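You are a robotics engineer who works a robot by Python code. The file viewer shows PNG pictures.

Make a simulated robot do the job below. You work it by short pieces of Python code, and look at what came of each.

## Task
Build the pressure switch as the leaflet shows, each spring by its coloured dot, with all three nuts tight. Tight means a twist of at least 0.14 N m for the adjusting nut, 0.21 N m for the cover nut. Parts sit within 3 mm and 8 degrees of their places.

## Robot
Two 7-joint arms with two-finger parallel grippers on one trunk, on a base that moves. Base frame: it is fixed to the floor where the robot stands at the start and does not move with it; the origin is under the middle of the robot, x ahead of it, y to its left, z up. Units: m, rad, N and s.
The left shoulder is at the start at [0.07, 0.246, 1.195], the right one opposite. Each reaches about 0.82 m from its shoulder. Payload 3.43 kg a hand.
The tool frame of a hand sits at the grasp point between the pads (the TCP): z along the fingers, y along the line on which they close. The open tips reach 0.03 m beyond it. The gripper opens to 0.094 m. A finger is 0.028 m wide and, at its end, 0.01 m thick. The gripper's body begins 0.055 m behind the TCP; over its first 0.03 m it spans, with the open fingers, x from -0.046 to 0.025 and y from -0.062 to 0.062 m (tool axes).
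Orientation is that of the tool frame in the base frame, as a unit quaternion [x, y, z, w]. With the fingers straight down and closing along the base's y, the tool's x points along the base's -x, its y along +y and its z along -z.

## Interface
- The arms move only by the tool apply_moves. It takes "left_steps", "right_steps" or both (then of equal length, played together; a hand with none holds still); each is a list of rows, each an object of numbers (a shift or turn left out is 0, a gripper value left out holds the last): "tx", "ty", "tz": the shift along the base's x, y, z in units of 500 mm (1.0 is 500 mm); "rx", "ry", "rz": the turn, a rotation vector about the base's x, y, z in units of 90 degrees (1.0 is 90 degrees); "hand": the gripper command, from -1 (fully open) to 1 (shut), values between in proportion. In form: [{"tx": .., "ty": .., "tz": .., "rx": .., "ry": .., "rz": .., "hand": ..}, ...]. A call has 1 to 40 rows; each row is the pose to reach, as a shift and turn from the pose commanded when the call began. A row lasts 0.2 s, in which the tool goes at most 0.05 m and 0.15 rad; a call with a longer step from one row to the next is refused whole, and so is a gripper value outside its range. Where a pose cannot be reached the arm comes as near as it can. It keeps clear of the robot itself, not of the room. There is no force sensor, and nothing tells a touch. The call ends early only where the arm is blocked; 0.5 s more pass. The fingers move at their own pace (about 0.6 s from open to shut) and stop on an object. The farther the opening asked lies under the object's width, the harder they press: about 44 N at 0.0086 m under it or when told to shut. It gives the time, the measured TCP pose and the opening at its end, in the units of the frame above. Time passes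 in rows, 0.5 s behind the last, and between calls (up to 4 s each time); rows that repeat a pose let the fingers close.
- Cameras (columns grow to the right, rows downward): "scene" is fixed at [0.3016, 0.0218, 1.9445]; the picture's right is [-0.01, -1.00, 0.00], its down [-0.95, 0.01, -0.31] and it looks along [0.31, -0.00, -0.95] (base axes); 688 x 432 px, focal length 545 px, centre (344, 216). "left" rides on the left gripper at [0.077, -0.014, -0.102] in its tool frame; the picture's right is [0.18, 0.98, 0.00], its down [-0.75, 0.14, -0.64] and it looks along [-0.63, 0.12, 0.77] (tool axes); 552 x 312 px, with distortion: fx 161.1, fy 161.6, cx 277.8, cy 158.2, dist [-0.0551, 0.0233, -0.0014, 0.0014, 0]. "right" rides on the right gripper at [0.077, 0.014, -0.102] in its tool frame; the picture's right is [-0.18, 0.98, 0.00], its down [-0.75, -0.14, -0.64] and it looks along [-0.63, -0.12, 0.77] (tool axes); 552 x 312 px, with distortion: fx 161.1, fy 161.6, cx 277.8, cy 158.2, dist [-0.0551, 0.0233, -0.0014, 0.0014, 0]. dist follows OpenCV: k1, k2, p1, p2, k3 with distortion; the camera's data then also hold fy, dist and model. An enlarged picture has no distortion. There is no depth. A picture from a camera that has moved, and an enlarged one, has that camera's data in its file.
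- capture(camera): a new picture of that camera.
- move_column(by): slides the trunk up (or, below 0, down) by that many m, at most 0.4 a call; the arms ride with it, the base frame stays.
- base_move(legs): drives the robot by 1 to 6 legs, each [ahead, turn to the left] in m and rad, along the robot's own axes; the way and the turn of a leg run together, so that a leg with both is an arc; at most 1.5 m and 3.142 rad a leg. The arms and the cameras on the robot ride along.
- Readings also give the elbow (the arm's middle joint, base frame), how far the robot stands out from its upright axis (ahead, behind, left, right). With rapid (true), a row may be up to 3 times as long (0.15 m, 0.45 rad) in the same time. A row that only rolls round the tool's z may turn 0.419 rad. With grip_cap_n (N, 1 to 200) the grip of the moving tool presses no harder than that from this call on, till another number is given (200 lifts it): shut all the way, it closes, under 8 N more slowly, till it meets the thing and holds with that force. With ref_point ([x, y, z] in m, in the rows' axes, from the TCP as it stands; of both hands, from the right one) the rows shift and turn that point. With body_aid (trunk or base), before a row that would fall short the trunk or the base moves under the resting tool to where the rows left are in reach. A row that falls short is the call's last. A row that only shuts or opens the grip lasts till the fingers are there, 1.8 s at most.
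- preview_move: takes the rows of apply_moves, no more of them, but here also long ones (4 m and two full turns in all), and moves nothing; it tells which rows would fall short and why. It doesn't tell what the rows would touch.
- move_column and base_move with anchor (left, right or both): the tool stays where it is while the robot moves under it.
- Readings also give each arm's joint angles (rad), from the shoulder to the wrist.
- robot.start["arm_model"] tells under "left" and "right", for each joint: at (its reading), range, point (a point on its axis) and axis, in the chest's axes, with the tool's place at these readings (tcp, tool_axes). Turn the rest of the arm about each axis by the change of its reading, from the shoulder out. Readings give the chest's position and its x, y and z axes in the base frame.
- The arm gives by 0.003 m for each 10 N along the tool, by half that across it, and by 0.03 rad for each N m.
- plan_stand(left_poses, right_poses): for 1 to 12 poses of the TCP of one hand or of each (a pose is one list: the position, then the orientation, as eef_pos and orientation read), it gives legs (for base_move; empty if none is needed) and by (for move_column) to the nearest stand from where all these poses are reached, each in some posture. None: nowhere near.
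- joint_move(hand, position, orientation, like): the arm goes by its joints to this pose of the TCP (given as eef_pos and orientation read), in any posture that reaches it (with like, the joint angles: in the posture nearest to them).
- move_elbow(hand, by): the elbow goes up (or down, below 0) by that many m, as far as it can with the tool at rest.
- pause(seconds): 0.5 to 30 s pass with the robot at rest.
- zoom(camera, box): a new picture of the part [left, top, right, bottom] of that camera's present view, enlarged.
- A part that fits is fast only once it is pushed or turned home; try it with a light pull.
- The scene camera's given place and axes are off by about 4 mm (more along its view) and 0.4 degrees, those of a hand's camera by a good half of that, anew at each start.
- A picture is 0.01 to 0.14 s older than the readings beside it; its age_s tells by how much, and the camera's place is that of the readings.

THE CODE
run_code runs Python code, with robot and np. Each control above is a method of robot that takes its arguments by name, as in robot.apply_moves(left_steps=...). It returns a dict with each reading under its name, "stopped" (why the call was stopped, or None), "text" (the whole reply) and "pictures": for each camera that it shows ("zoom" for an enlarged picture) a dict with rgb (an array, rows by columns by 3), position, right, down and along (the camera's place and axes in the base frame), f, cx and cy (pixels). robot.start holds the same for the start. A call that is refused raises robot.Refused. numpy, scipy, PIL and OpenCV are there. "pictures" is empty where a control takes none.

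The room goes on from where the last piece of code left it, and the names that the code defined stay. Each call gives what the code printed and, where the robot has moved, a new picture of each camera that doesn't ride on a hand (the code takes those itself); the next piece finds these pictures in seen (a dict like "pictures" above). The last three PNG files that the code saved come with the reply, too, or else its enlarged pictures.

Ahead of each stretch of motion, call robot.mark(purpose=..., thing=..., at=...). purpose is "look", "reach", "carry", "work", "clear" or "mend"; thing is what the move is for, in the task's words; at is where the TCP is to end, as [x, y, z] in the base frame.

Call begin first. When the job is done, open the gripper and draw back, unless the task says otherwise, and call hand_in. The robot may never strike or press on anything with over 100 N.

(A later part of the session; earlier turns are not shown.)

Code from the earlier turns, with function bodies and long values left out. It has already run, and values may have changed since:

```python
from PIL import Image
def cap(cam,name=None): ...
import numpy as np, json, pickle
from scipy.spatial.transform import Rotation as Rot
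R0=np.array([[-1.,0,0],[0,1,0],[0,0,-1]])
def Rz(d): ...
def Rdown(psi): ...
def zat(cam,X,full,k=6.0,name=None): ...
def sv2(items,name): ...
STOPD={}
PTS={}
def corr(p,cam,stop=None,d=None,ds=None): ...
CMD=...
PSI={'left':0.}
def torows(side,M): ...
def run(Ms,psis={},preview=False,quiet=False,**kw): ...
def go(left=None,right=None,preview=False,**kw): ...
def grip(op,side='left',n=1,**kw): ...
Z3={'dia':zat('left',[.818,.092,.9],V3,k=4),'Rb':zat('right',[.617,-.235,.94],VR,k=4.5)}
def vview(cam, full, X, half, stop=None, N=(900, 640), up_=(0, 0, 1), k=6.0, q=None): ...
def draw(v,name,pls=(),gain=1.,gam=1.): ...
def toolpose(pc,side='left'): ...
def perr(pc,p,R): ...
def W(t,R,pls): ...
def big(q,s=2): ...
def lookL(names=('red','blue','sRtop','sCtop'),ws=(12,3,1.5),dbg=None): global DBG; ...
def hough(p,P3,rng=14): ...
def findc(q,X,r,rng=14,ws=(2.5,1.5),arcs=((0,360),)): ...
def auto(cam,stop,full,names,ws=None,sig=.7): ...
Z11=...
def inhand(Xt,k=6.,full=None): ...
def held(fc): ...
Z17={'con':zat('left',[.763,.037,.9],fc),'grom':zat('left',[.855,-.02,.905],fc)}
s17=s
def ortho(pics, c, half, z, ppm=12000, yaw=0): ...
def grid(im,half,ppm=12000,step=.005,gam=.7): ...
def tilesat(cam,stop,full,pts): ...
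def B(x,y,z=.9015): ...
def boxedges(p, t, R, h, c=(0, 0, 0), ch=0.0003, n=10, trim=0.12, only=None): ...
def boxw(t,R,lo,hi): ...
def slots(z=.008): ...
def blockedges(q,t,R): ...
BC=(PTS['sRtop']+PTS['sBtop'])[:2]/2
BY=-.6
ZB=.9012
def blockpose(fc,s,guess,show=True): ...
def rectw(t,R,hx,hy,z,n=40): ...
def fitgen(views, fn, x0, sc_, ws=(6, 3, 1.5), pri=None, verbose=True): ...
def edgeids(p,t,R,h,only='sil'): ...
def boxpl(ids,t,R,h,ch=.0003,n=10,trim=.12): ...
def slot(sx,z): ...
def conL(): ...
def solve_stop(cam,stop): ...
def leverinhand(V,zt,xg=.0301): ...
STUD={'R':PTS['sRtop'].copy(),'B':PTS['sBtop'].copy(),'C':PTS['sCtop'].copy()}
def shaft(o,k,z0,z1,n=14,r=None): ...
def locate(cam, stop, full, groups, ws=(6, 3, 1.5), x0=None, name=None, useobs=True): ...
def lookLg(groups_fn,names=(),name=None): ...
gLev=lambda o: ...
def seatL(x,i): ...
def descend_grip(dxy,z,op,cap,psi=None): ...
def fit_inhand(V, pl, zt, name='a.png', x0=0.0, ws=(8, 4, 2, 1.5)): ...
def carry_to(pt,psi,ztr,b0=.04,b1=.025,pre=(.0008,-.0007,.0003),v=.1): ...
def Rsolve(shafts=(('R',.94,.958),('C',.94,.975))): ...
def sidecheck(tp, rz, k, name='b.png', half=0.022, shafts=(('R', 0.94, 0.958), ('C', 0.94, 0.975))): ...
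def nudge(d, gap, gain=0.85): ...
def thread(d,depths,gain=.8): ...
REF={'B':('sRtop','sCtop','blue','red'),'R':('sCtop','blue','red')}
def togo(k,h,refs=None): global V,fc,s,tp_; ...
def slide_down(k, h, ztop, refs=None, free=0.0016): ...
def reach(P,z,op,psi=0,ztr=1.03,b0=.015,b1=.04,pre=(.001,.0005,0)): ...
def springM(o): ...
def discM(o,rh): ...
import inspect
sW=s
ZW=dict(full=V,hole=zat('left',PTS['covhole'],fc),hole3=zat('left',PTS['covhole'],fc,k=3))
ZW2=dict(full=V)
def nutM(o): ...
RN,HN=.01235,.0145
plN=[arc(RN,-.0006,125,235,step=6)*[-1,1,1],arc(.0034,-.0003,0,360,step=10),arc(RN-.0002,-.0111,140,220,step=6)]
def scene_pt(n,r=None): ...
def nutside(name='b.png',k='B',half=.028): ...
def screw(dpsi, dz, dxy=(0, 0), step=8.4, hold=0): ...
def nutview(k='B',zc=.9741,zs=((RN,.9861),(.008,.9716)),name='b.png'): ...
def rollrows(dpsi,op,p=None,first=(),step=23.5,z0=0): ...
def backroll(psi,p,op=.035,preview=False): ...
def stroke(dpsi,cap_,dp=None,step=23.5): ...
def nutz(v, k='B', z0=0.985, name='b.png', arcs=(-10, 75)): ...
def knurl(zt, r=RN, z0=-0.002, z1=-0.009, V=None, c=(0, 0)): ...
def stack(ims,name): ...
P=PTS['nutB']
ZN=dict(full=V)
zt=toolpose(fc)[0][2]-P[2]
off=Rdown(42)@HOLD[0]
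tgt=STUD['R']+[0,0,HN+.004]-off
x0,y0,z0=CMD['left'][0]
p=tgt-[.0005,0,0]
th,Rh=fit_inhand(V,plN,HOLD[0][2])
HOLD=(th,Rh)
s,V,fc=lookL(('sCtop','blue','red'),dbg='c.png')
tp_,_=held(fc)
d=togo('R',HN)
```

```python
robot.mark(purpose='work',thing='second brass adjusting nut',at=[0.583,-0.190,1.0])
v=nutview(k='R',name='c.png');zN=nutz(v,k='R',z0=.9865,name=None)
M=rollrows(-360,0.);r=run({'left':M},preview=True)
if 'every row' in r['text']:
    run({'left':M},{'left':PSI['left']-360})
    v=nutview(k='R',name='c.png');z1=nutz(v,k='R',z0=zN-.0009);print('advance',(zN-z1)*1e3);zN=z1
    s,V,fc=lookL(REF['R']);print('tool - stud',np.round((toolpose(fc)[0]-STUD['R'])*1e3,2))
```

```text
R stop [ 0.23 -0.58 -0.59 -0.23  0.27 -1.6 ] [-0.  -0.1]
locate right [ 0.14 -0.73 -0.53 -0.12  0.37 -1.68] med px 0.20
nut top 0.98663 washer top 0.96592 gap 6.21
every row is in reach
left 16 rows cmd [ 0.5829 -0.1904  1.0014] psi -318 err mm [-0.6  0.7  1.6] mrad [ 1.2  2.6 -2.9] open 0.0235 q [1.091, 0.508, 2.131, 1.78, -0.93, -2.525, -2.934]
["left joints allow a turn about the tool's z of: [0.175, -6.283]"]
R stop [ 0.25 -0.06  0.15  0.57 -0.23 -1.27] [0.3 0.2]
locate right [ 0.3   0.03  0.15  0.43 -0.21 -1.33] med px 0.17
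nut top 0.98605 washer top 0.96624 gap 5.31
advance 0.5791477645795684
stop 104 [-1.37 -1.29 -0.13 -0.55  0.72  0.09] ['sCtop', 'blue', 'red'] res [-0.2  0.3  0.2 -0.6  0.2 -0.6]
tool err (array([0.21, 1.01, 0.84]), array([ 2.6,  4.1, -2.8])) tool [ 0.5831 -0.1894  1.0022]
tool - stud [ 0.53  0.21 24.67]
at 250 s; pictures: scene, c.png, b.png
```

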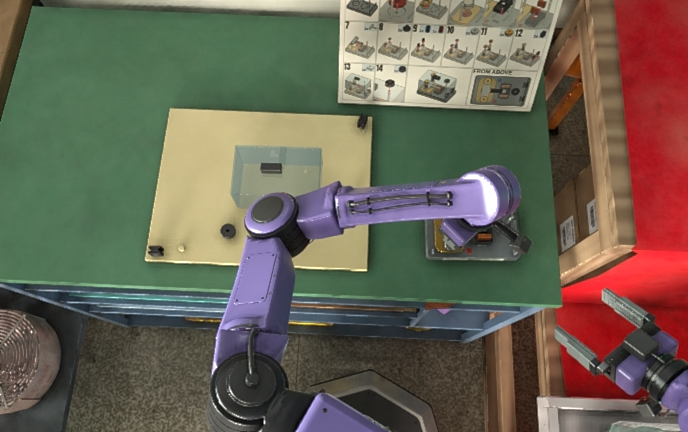

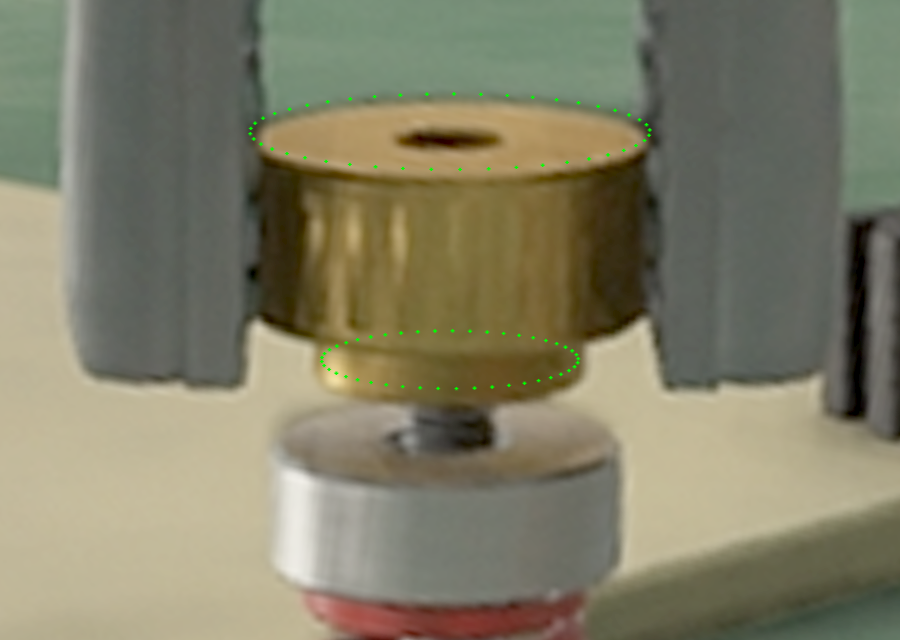

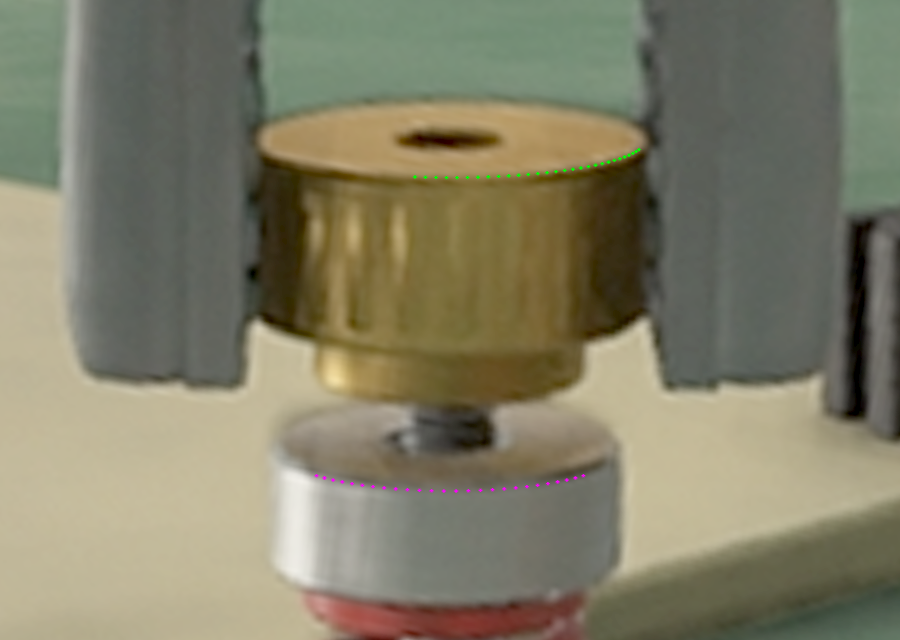

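```python
p=CMD['left'][0]+[-.0003,0,-.0012]
backroll(60,p,op=.035)
stroke(-375,18)
v=nutview(k='R',name='c.png');z1=nutz(v,k='R',z0=zN-.001,name='a.png');print('advance',(zN-z1)*1e3);adv=zN-z1;zN=z1
if adv>.0006:
    p=CMD['left'][0].copy()
    run({'left':rollrows(375,.035,first=[np.r_[p,0,0,0,.035]])},{'left':PSI['left']+375})
    stroke(-375,18)
    v=nutview(k='R',name='c.png');z1=nutz(v,k='R',z0=zN-.001,name='b.png');print('advance',(zN-z1)*1e3);zN=z1
s,V,fc=lookL(REF['R']);print('tool - stud',np.round((toolpose(fc)[0]-STUD['R'])*1e3,2))
```

```text
left 18 rows cmd [ 0.5826 -0.1904  1.0002] psi 60 err mm [-0.  -0.2  0.4] mrad [3.2 6.5 4.5] open 0.0347 q [2.152, 0.449, 0.895, 1.782, -0.717, -1.328, 2.998]
["left joints allow a turn about the tool's z of: [6.283, -0.873]"]
left 17 rows cmd [ 0.5826 -0.1904  1.0002] psi -315 err mm [-0.1  1.7 -1.3] mrad [ 3.4 -2.9 -1.4] open 0.0241 q [1.203, 0.564, 1.984, 1.785, -0.983, -2.327, -2.99]
["left joints allow a turn about the tool's z of: [0.349, -6.283]"]
R stop [-0.15 -0.14 -0.67  0.02  0.59 -1.08] [ 0.3 -0.2]
locate right [-0.42 -0.37 -0.54  0.1   0.6  -1.29] med px 0.22
nut top 0.98472 washer top 0.96600 gap 4.22
advance 1.325399630455415
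left 17 rows cmd [ 0.5826 -0.1904  1.0002] psi 60 err mm [ 0.5 -0.   0.1] mrad [3.5 2.  0. ] open 0.0353 q [2.243, 0.37, 0.78, 1.782, -0.634, -1.22, 2.901]
["left joints allow a turn about the tool's z of: [6.283, -0.873]"]
left 17 rows cmd [ 0.5826 -0.1904  1.0002] psi -315 err mm [-1.6  0.8 -1.8] mrad [ 1.8  0.8 -1.4] open 0.0239 q [1.232, 0.574, 1.953, 1.787, -0.979, -2.288, -3.007]
["left joints allow a turn about the tool's z of: [0.349, -6.283]"]
R stop [-0.49 -0.18 -1.33 -0.41  1.26 -0.91] [ 0.3 -0.6]
locate right [-1.   -0.5  -1.22 -0.16  0.93 -1.35] med px 0.23
nut top 0.98362 washer top 0.96594 gap 3.18
advance 1.1007397672224695
stop 105 [-0.1  -0.61  0.79 -0.24  0.32  0.28] ['sCtop', 'blue', 'red'] res [-0.4  0.2  0.4  0.   0.2 -0.3]
tool err (array([-0.49, -0.04, -1.25]), array([ 2.3,  1.2, -0.5])) tool [ 0.5821 -0.1904  0.9989]
tool - stud [-0.48 -0.85 21.38]
at 268 s; pictures: scene, a.png, c.png, b.png
```

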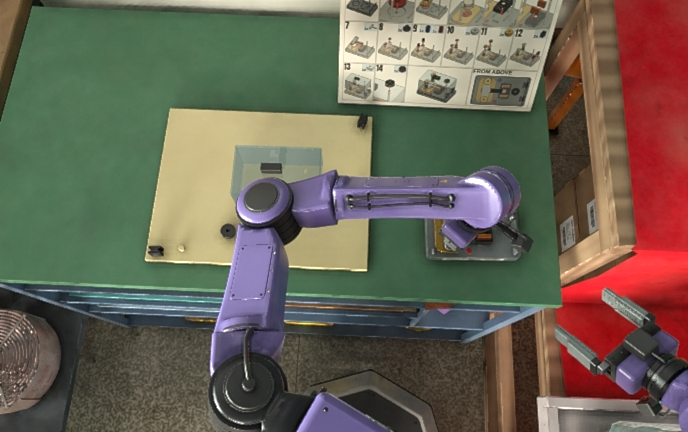

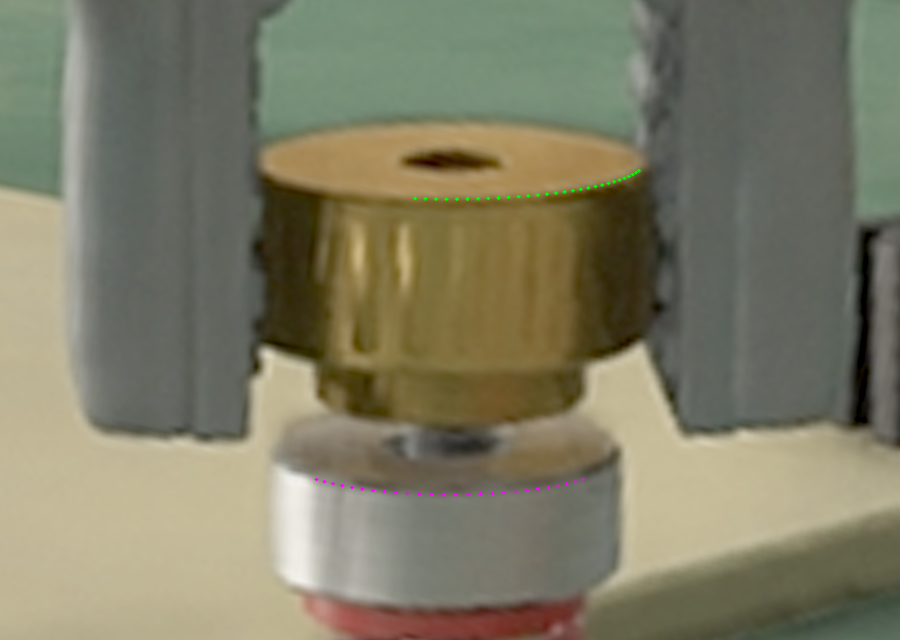

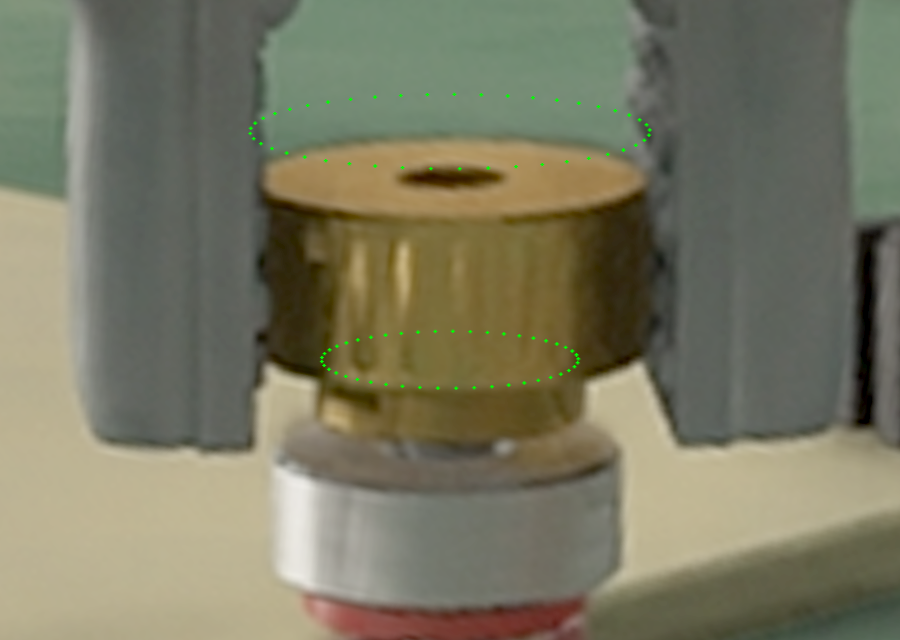

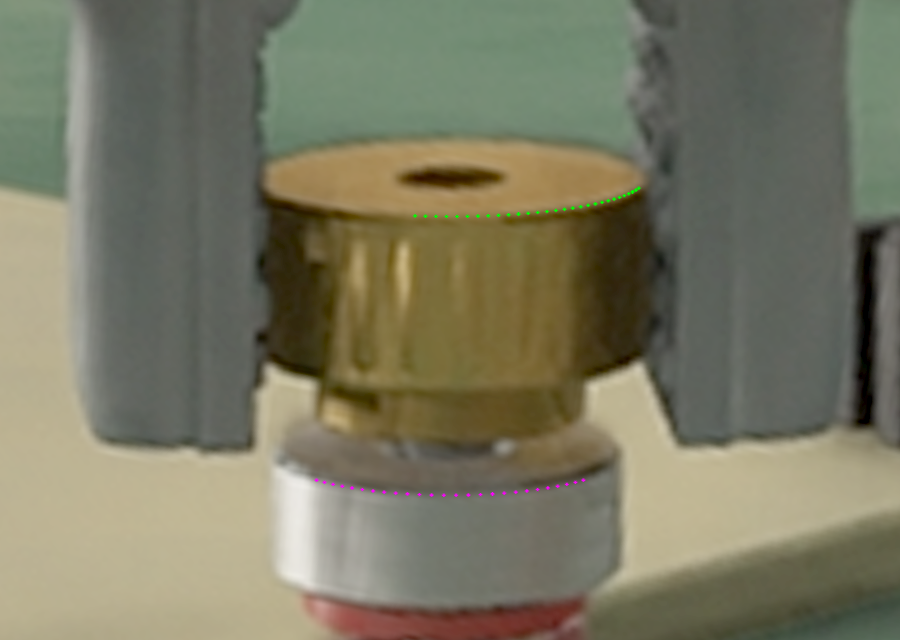

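```python
p=CMD['left'][0].copy()
run({'left':rollrows(400,.035,first=[np.r_[p,0,0,0,.035]])},{'left':PSI['left']+400})
stroke(-388,30)
v=nutview(k='R',name='c.png');z1=nutz(v,k='R',z0=zN-.001,name='b.png');print('advance',(zN-z1)*1e3);zN=z1
s,V,fc=lookL(REF['R']);zt=toolpose(fc)[0][2]-.9822;K=[knurl(zt)[0]]
run({'left':rollrows(-5,0.,p,step=2.5)},{'left':PSI['left']-5},grip_cap_n=35)
K.append(knurl(zt)[0]);stack(K,'a.png');s,V,fc=lookL(REF['R'])
```

```text
left 19 rows cmd [ 0.5826 -0.1904  1.0002] psi 85 err mm [-0.6  0.8  0.1] mrad [ 2.7 -2.9  3.8] open 0.0346 q [2.443, 0.113, 0.51, 1.787, -0.297, -0.977, 3.014]
["left joints allow a turn about the tool's z of: [6.283, -0.524]"]
left 18 rows cmd [ 0.5826 -0.1904  1.0002] psi -303 err mm [-1.5 -0.5  0.7] mrad [ 3.7 -2.6 -2.2] open 0.0238 q [1.463, 0.621, 1.684, 1.785, -0.977, -2.012, -2.937]
["left joints allow a turn about the tool's z of: [0.524, -6.283]"]
R stop [-0.56 -0.18 -1.46 -0.49  1.4  -0.86] [ 0.3 -0.6]
locate right [-1.1  -0.5  -1.4  -0.18  0.96 -1.34] med px 0.21
nut top 0.98267 washer top 0.96595 gap 2.21
advance 0.953623200178777
stop 106 [-0.35 -1.09 -0.15 -0.34  0.45  0.34] ['sCtop', 'blue', 'red'] res [-0.2  0.2  0.7 -0.  -0.2 -0.7]
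tool err (array([-0.63, -0.5 ,  0.45]), array([ 2.8, -0.8, -3.7])) tool [ 0.582  -0.1909  1.0006]
left 2 rows cmd [ 0.5826 -0.1904  1.0002] psi -308 err mm [-1.3 -0.1  0.7] mrad [ 5.4  2.6 -7.1] open 0.0234 q [1.456, 0.621, 1.709, 1.784, -0.96, -2.044, -3.014]
["left joints allow a turn about the tool's z of: [0.349, -6.283]"]
stop 107 [-0.76 -0.38 -1.82 -0.35  0.53 -0.03] ['sCtop', 'blue', 'red'] res [ 0.   0.2  0.3 -0.6 -0.1 -0.3]
tool err (array([-0.74, -0.12,  0.69]), array([ 3.8,  0.9, -7. ])) tool [ 0.5819 -0.1905  1.0009]
at 279 s; pictures: scene, c.png, b.png, a.png
```

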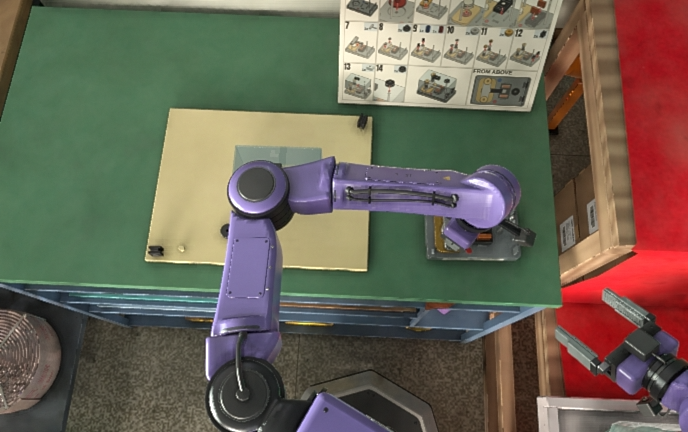

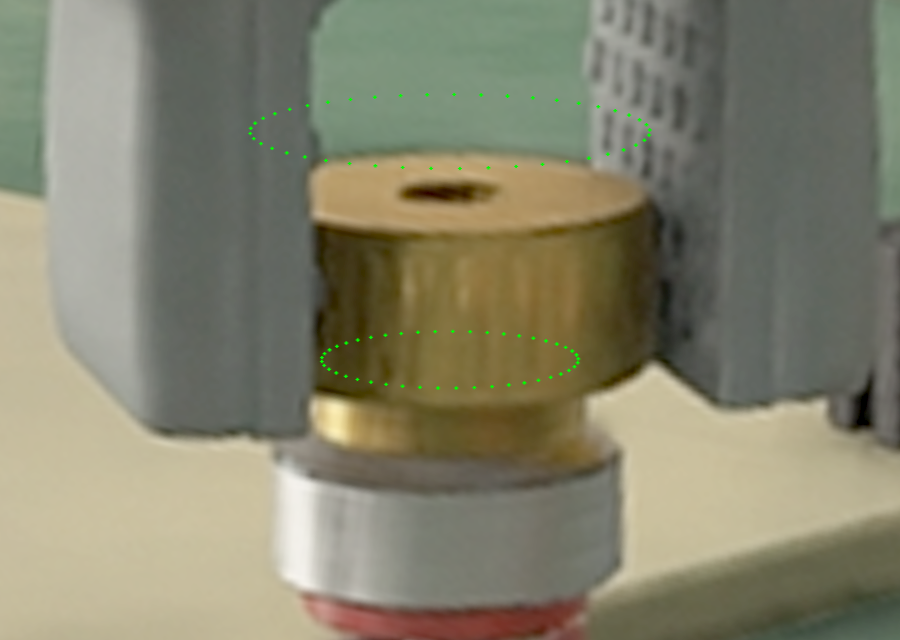

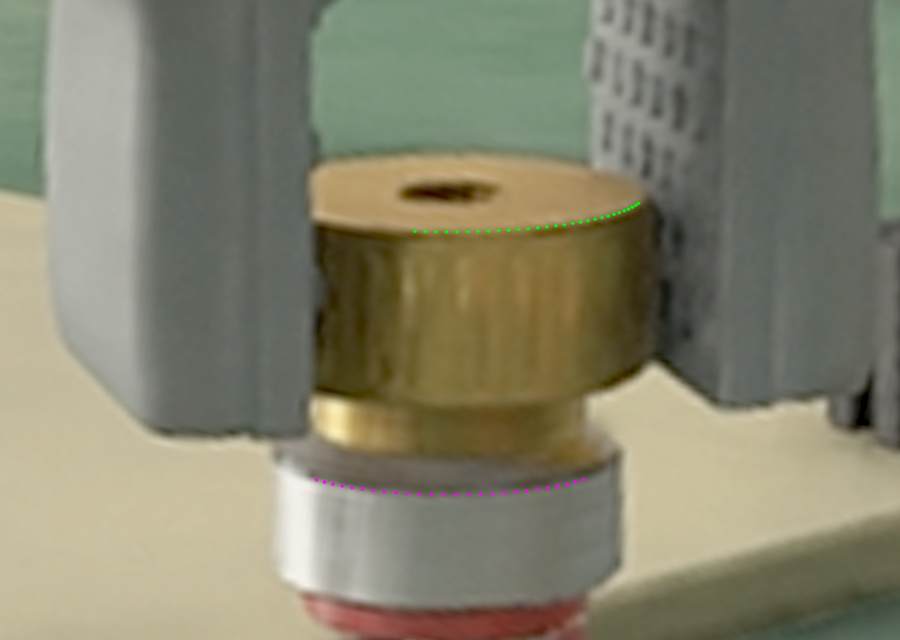

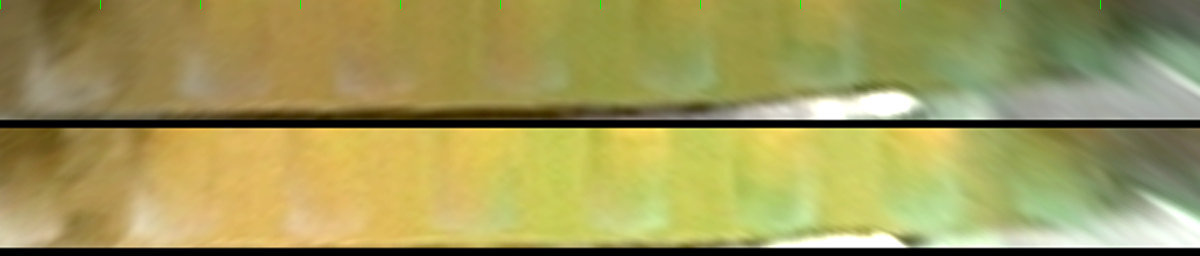

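```python
y_before=perr(fc,*CMD['left'])[1][2]
grip(.036)
s,V,fc=lookL(REF['R']);print('spring-back mrad',perr(fc,*CMD['left'])[1][2]-y_before)
K.append(knurl(zt)[0]);stack(K,'a.png')
```

```text
left 1 rows cmd [ 0.5826 -0.1904  1.0002] psi -308 err mm [-1.2 -0.4 -0.3] mrad [2.7 3.5 0.9] open 0.0362 q [1.459, 0.62, 1.705, 1.782, -0.96, -2.042, -3.009]
["left joints allow a turn about the tool's z of: [0.349, -6.283]"]
stop 108 [-0.25 -0.71 -0.43 -0.01  0.09 -0.09] ['sCtop', 'blue', 'red'] res [ 0.  -0.1  0.4 -0.2 -0.4 -0. ]
tool err (array([ 0.71, -0.28,  0.74]), array([ 2.6,  1.4, -0.5])) tool [ 0.5833 -0.1907  1.0009]
spring-back mrad 6.5
at 279 s; pictures: scene, a.png
```

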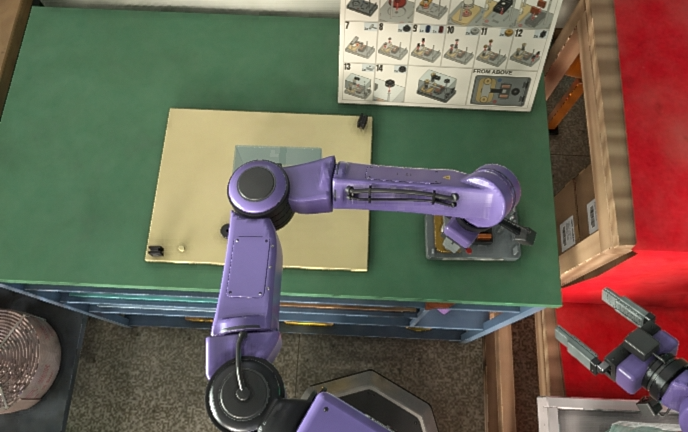

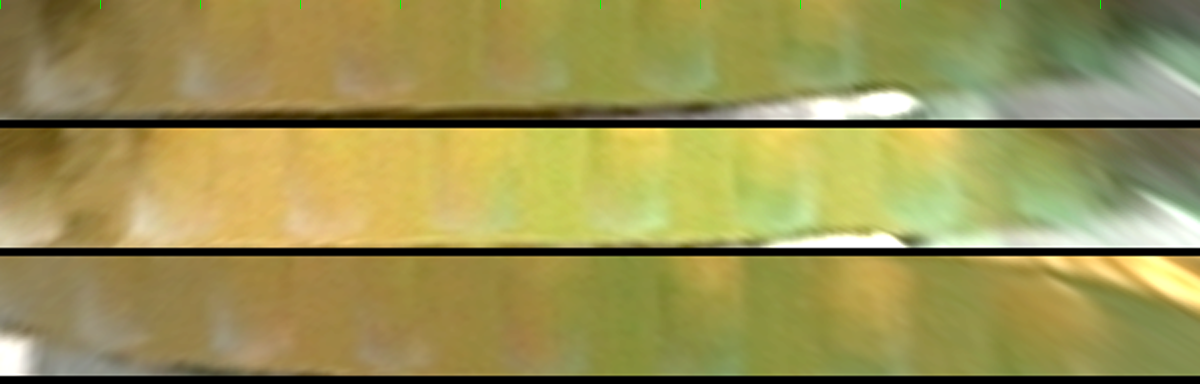

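```python
V=cap('left');th,_=fit_inhand(V,plN,zt,name='b.png',ws=(14,8,4,2,1.5))
qh=inhand([0,0,zt+.005],full=V)
x=fitgen([(qh,1)],lambda x,i:W(np.array([x[0],x[1],zt]),R0.T,plN),th[:2],[1e-3]*2,ws=(10,4,2,1.5))
draw(big(qh),'b.png',W(np.array([x[0],x[1],zt]),R0.T,plN),gam=.6)
K[2]=knurl(zt,c=x)[0];stack(K,'a.png')
```

```text
in hand [-0.33  1.29 18.42]
fit [-0.00033, 0.00129] med res 0.37
at 279 s; pictures: b.png, a.png
```

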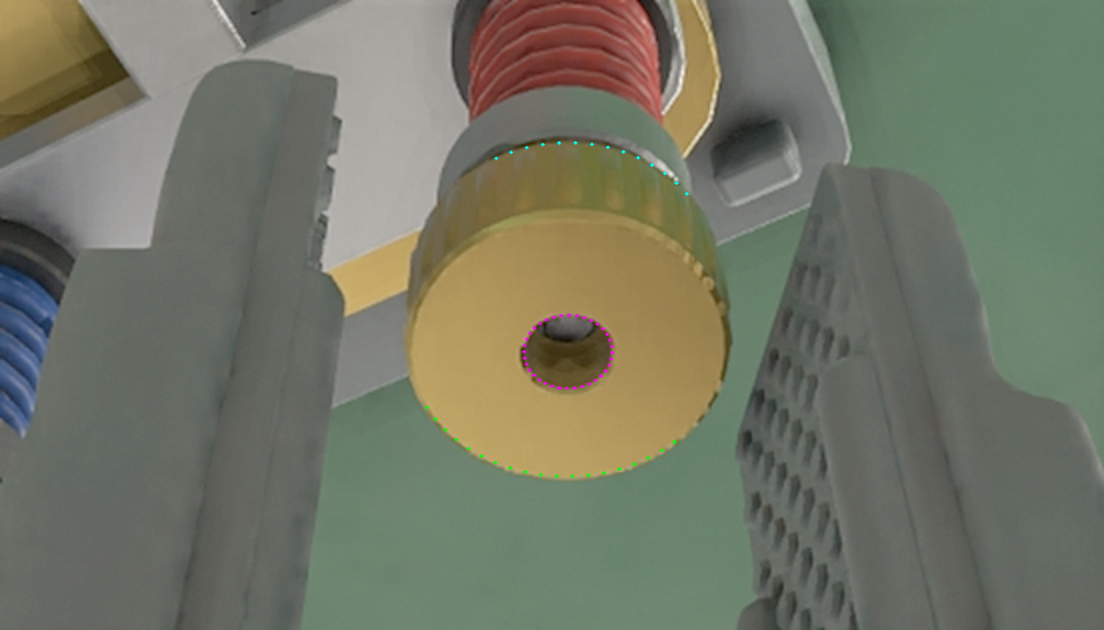

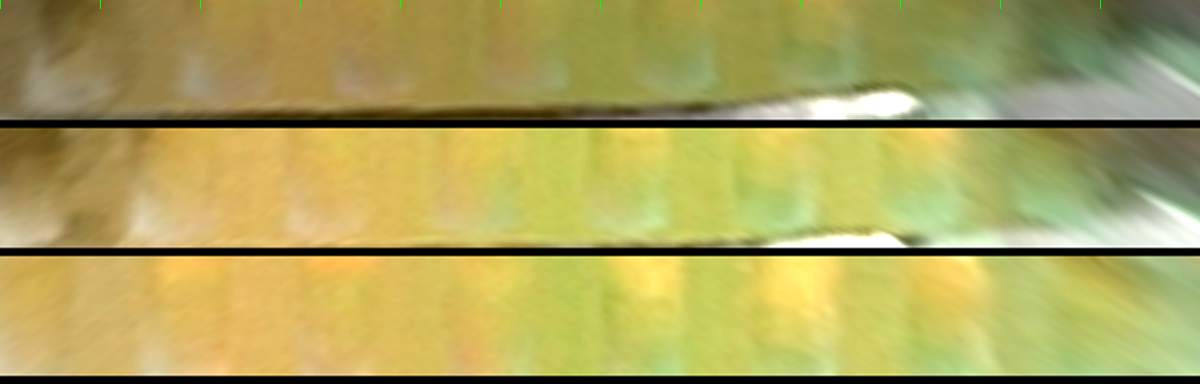

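```python
def phase(zt):
    V=cap('left');qh=inhand([0,0,zt+.005],full=V)
    x=fitgen([(qh,1)],lambda x,i:W(np.array([x[0],x[1],zt]),R0.T,plN),[0,0],[1e-3]*2,ws=(14,8,4,2,1.5),verbose=False)
    return knurl(zt,c=x,V=V)[0]
p=CMD['left'][0].copy()
run({'left':rollrows(60,.033,p)},{'left':PSI['left']+60})
K=[phase(zt)]
stroke(-15,200,step=5)
K.append(phase(zt));stack(K,'a.png')
```

```text
left 3 rows cmd [ 0.5826 -0.1904  1.0002] psi -248 err mm [-0.2 -0.2  0.6] mrad [-0.5  2.8  7.5] open 0.0334 q [1.599, 0.625, 1.545, 1.78, -0.941, -1.894, -2.03]
["left joints allow a turn about the tool's z of: [1.396, -6.283]"]
left 4 rows cmd [ 0.5826 -0.1904  1.0002] psi -263 err mm [-0.5  0.2  0.5] mrad [ 2.8  0.2 12.3] open 0.0235 q [1.576, 0.627, 1.571, 1.784, -0.948, -1.916, -2.272]
["left joints allow a turn about the tool's z of: [1.222, -6.283]"]
at 282 s; pictures: scene, a.png
```

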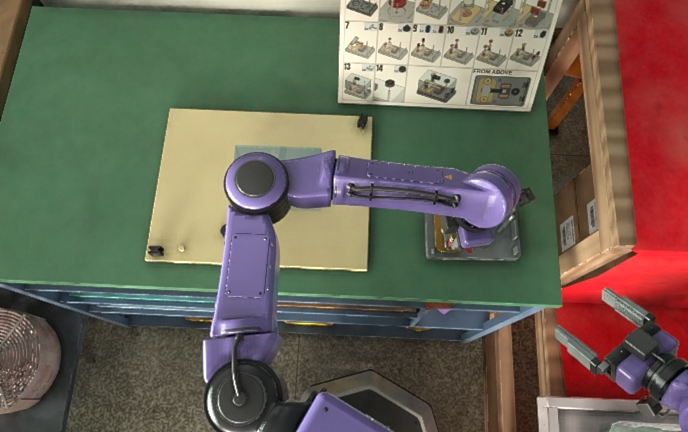

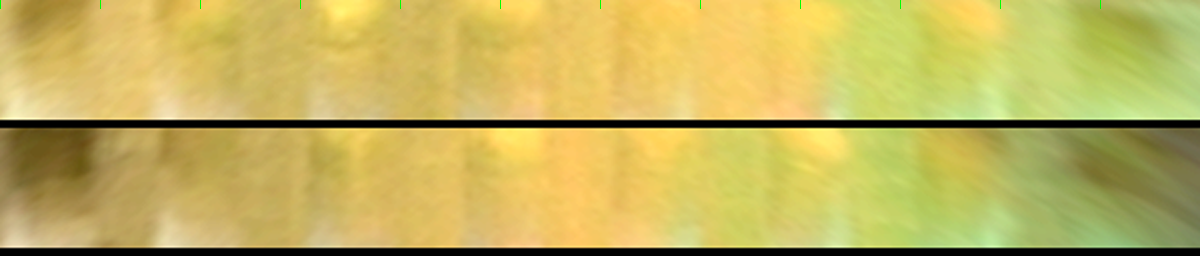

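```python
robot.mark(purpose='clear',thing='second brass adjusting nut',at=[0.583,-0.190,1.035])
grip(.036)
K.append(phase(zt));stack(K,'a.png')
sr,VRn=Rsolve((('C',.94,.975),));v=vview('right',VRn,np.array([.615,-.322,.915]),.07,sr,N=(1200,700));draw(v,'b.png',gam=.6);vWallR=v
S=cap('scene');Sc=corr(S,'scene');qW=corr(zat('scene',[.615,-.32,.91],Sc,k=8),'scene');qWall=qW
Image.fromarray(grid(ortho([qW],(.615,-.31),.06,.92,ppm=8000),.06,ppm=8000)).save('c.png')
```

```text
left 1 rows cmd [ 0.5826 -0.1904  1.0002] psi -263 err mm [-1.3 -0.9 -1.6] mrad [ 1.3  1.5 -0.5] open 0.0356 q [1.574, 0.627, 1.571, 1.785, -0.949, -1.916, -2.283]
["left joints allow a turn about the tool's z of: [1.222, -6.283]"]
R stop [-0.49 -0.24 -1.4  -0.49  1.31 -0.94] [ 0.3 -0.6]
locate right [-0.93 -0.52 -1.36 -0.16  0.98 -1.36] med px 0.18
at 283 s; pictures: scene, a.png, b.png, c.png
```

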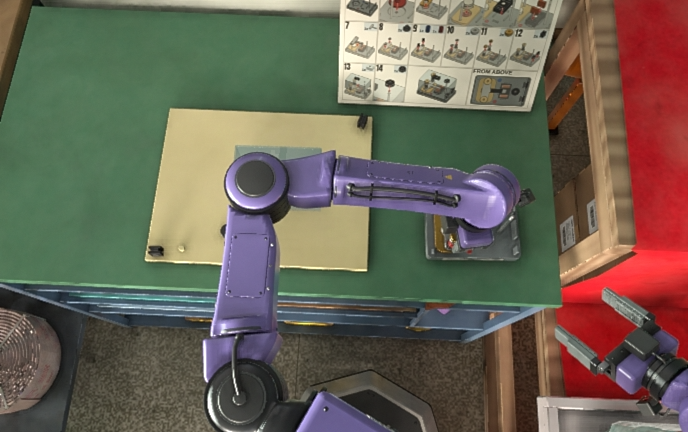

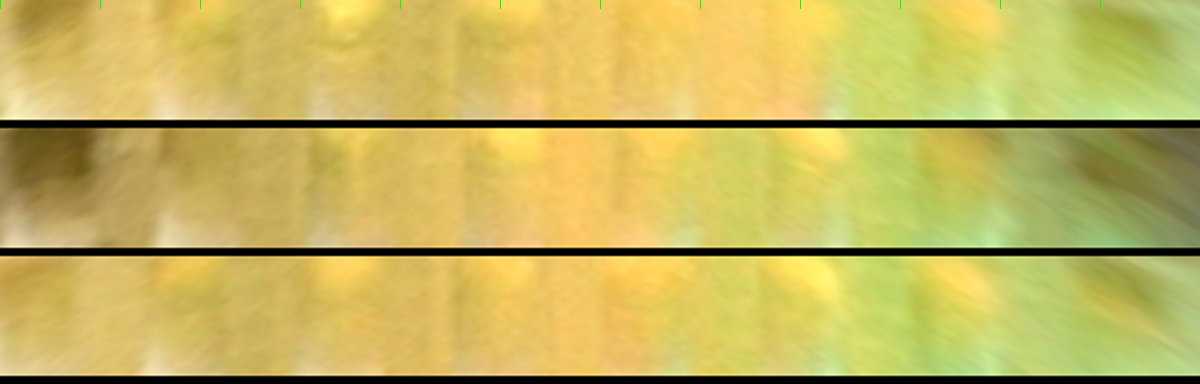

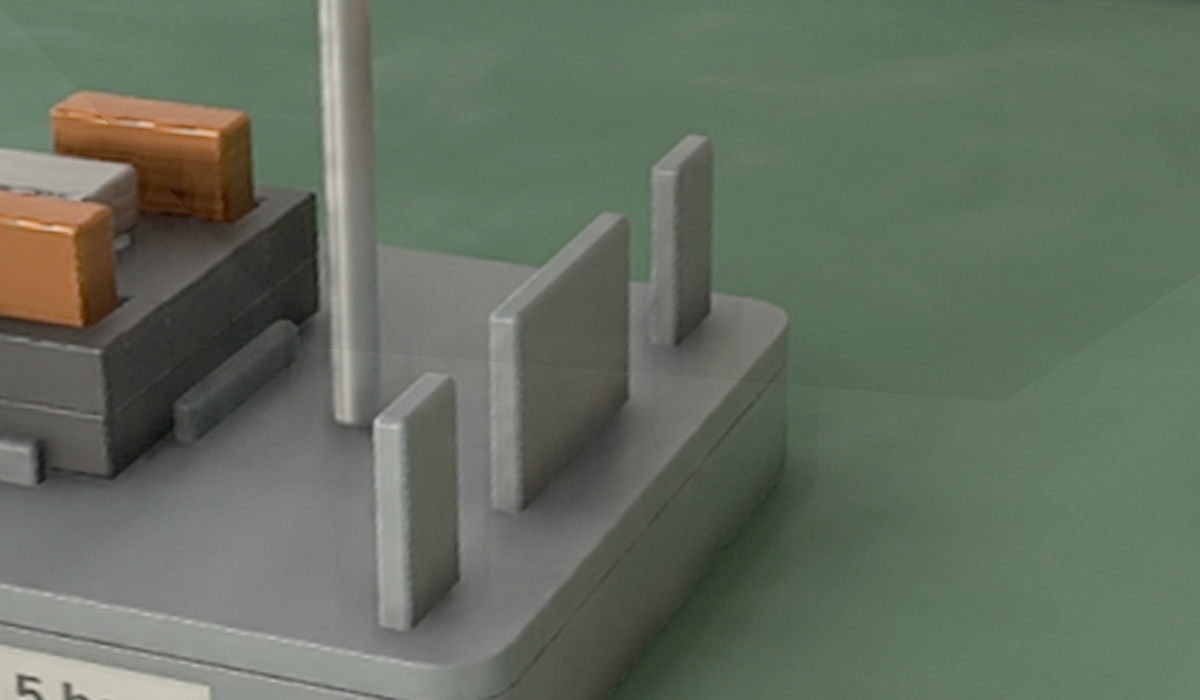

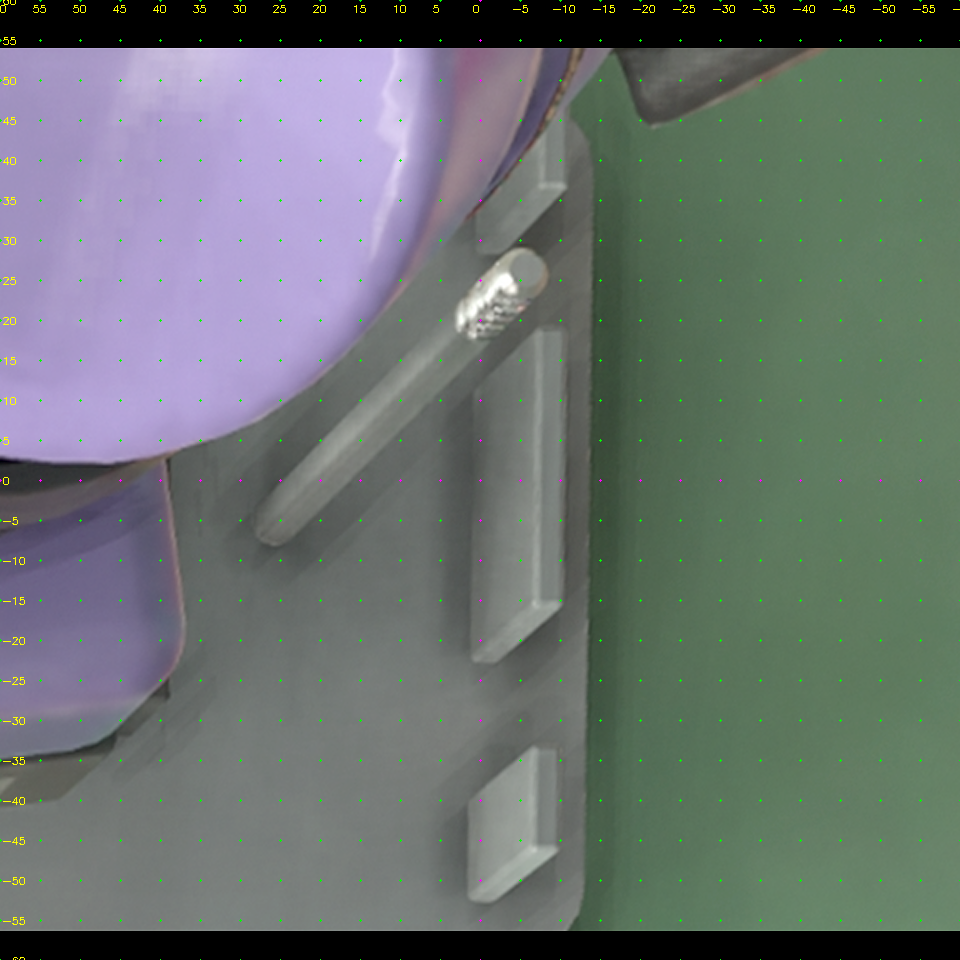

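```python
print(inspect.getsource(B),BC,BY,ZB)
RB=Rz(BY) if abs(BY)>.1 else Rot.from_rotvec([0,0,BY]).as_matrix()
def wallboxes(x):
    cx,cy,a,b,c,th,h=x;out=[]
    for x0_,x1_ in((-a,a),(-c,-b),(b,c)):
        out.append((np.r_[BC[:2],0]+RB@np.array([cx+(x0_+x1_)/2,cy,0])+[0,0,ZB+h/2],np.array([(x1_-x0_)/2,th/2,h/2])))
    return out
xw=np.array([0,-.1262,.0172,.035,.0475,.003,.024])
views=[(vWallR,3),(qW,1)]
ids=[[edgeids(p,t,RB,h,'sil') for t,h in wallboxes(xw)] for p,_ in views]
def fnw(x,i):
    bx=wallboxes(x);return sum([boxpl([e for e in ids[i][k] if not(e[0]!=2 and e[2]==2 and e[4]<0)],t,RB,h,ch=.0002) for k,(t,h) in enumerate(bx) if not(i==1 and k==2)],[])
draw(vWallR,'a.png',fnw(xw,0),gam=.6);draw(big(qW),'b.png',fnw(xw,1),gam=.7)
```

```text
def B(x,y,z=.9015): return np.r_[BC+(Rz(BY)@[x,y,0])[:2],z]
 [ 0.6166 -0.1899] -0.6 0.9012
at 283 s; pictures: a.png, b.png
```

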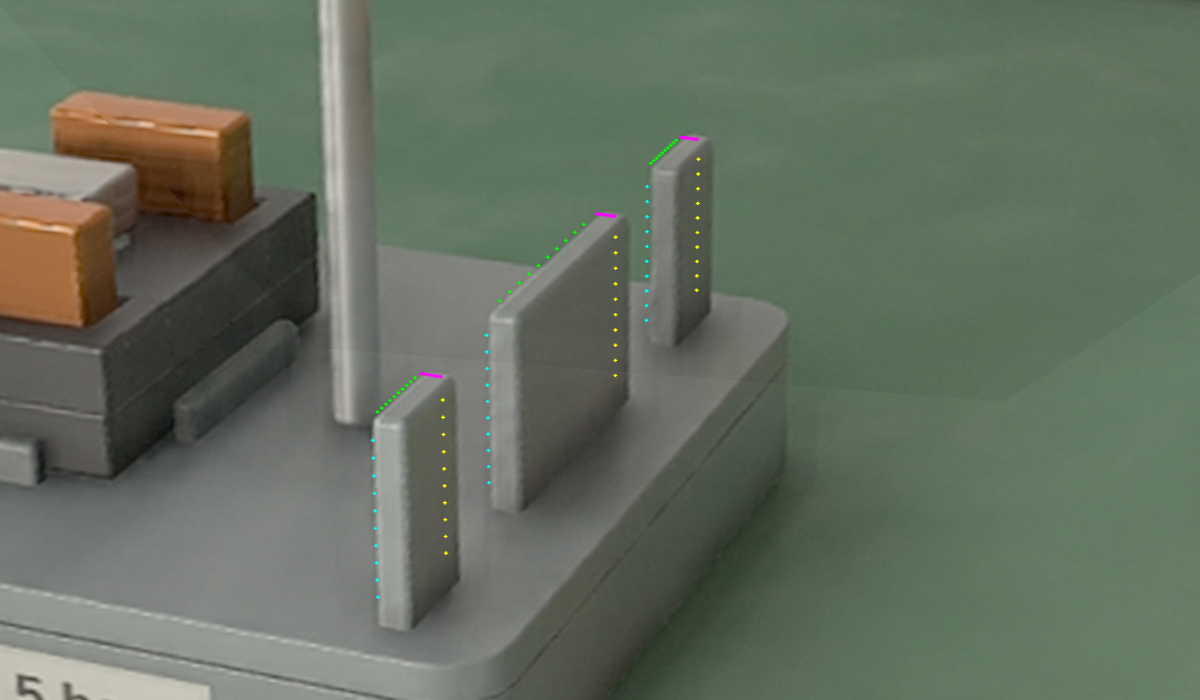

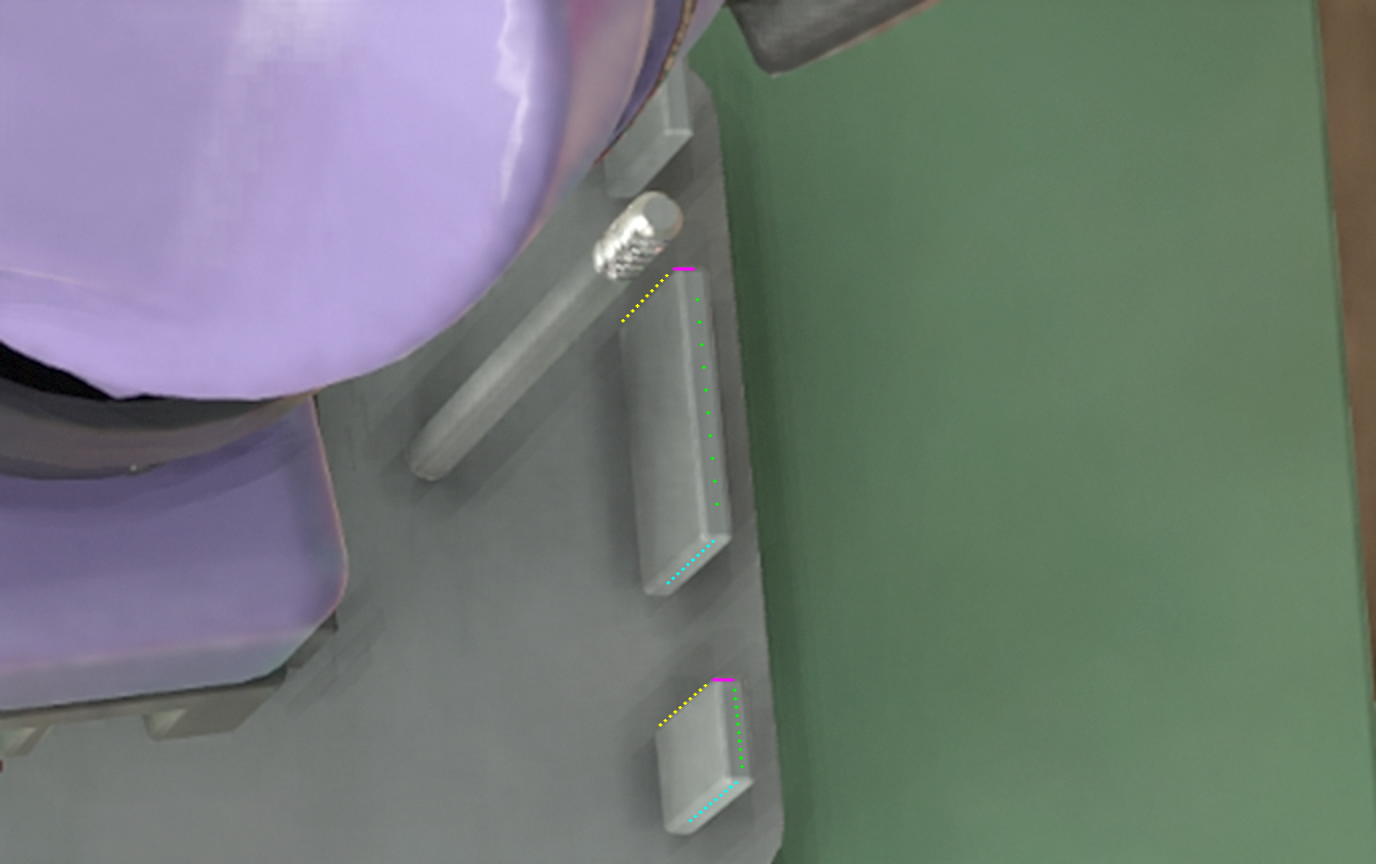

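```python
xw=np.array([0,-.1270,.0172,.035,.0475,.0038,.024])
xw=fitgen(views,fnw,xw,[1e-3]*7,ws=(4,2.5,1.5))
draw(vWallR,'a.png',fnw(xw,0),gam=.6)
SLOT={k:B(xw[0]+sg*(xw[2]+xw[3])/2,xw[1],ZB) for k,sg in(('far',1),('near',-1))};print(SLOT,'gap',xw[3]-xw[2])
GA=[corr(Z17['grom'],'left',s17),corr(ZW['grom'],'left',sW),corr(ZW2['grom'],'left',ds=STOPD[('left',sW)])]
gsA=corr(zat('scene',[.857,-.021,.905],Sc,k=8),'scene');gsB=corr(zat('scene',[.576,.39,.905],Sc,k=8),'scene')
VRc=corr(VRn,'right',sr);grA=corr(zat('right',[.857,-.021,.905],VRc),'right',sr);grB=corr(zat('right',[.576,.39,.905],VRc),'right',sr)
def gam(p,g=.5): return dict(rgb=(255*(p['rgb']/255.)**g).astype(np.uint8))
sv2([gam(p) for p in GA+[grA,Z3['grom'],Z11['grom'],grB]],'b.png');sv2([gam(gsA),gam(gsB)],'c.png')
for p in GA+[grA,Z3['grom'],Z11['grom']]: print(np.round(p['position'],3))
```

```text
fit [-0.00011, -0.12721, 0.01726, 0.03491, 0.04783, 0.00419, 0.0239] med res 0.33
{'far': array([ 0.6413, -0.3174,  0.9012]), 'near': array([ 0.5891, -0.3169,  0.9012])} gap 0.017656255285733186
[ 0.726 -0.007  1.052]
[0.705 0.105 1.04 ]
[0.706 0.105 1.027]
[ 0.299 -0.439  1.057]
[0.743 0.076 1.056]
[0.59  0.312 1.046]
at 283 s; pictures: a.png, b.png, c.png
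```

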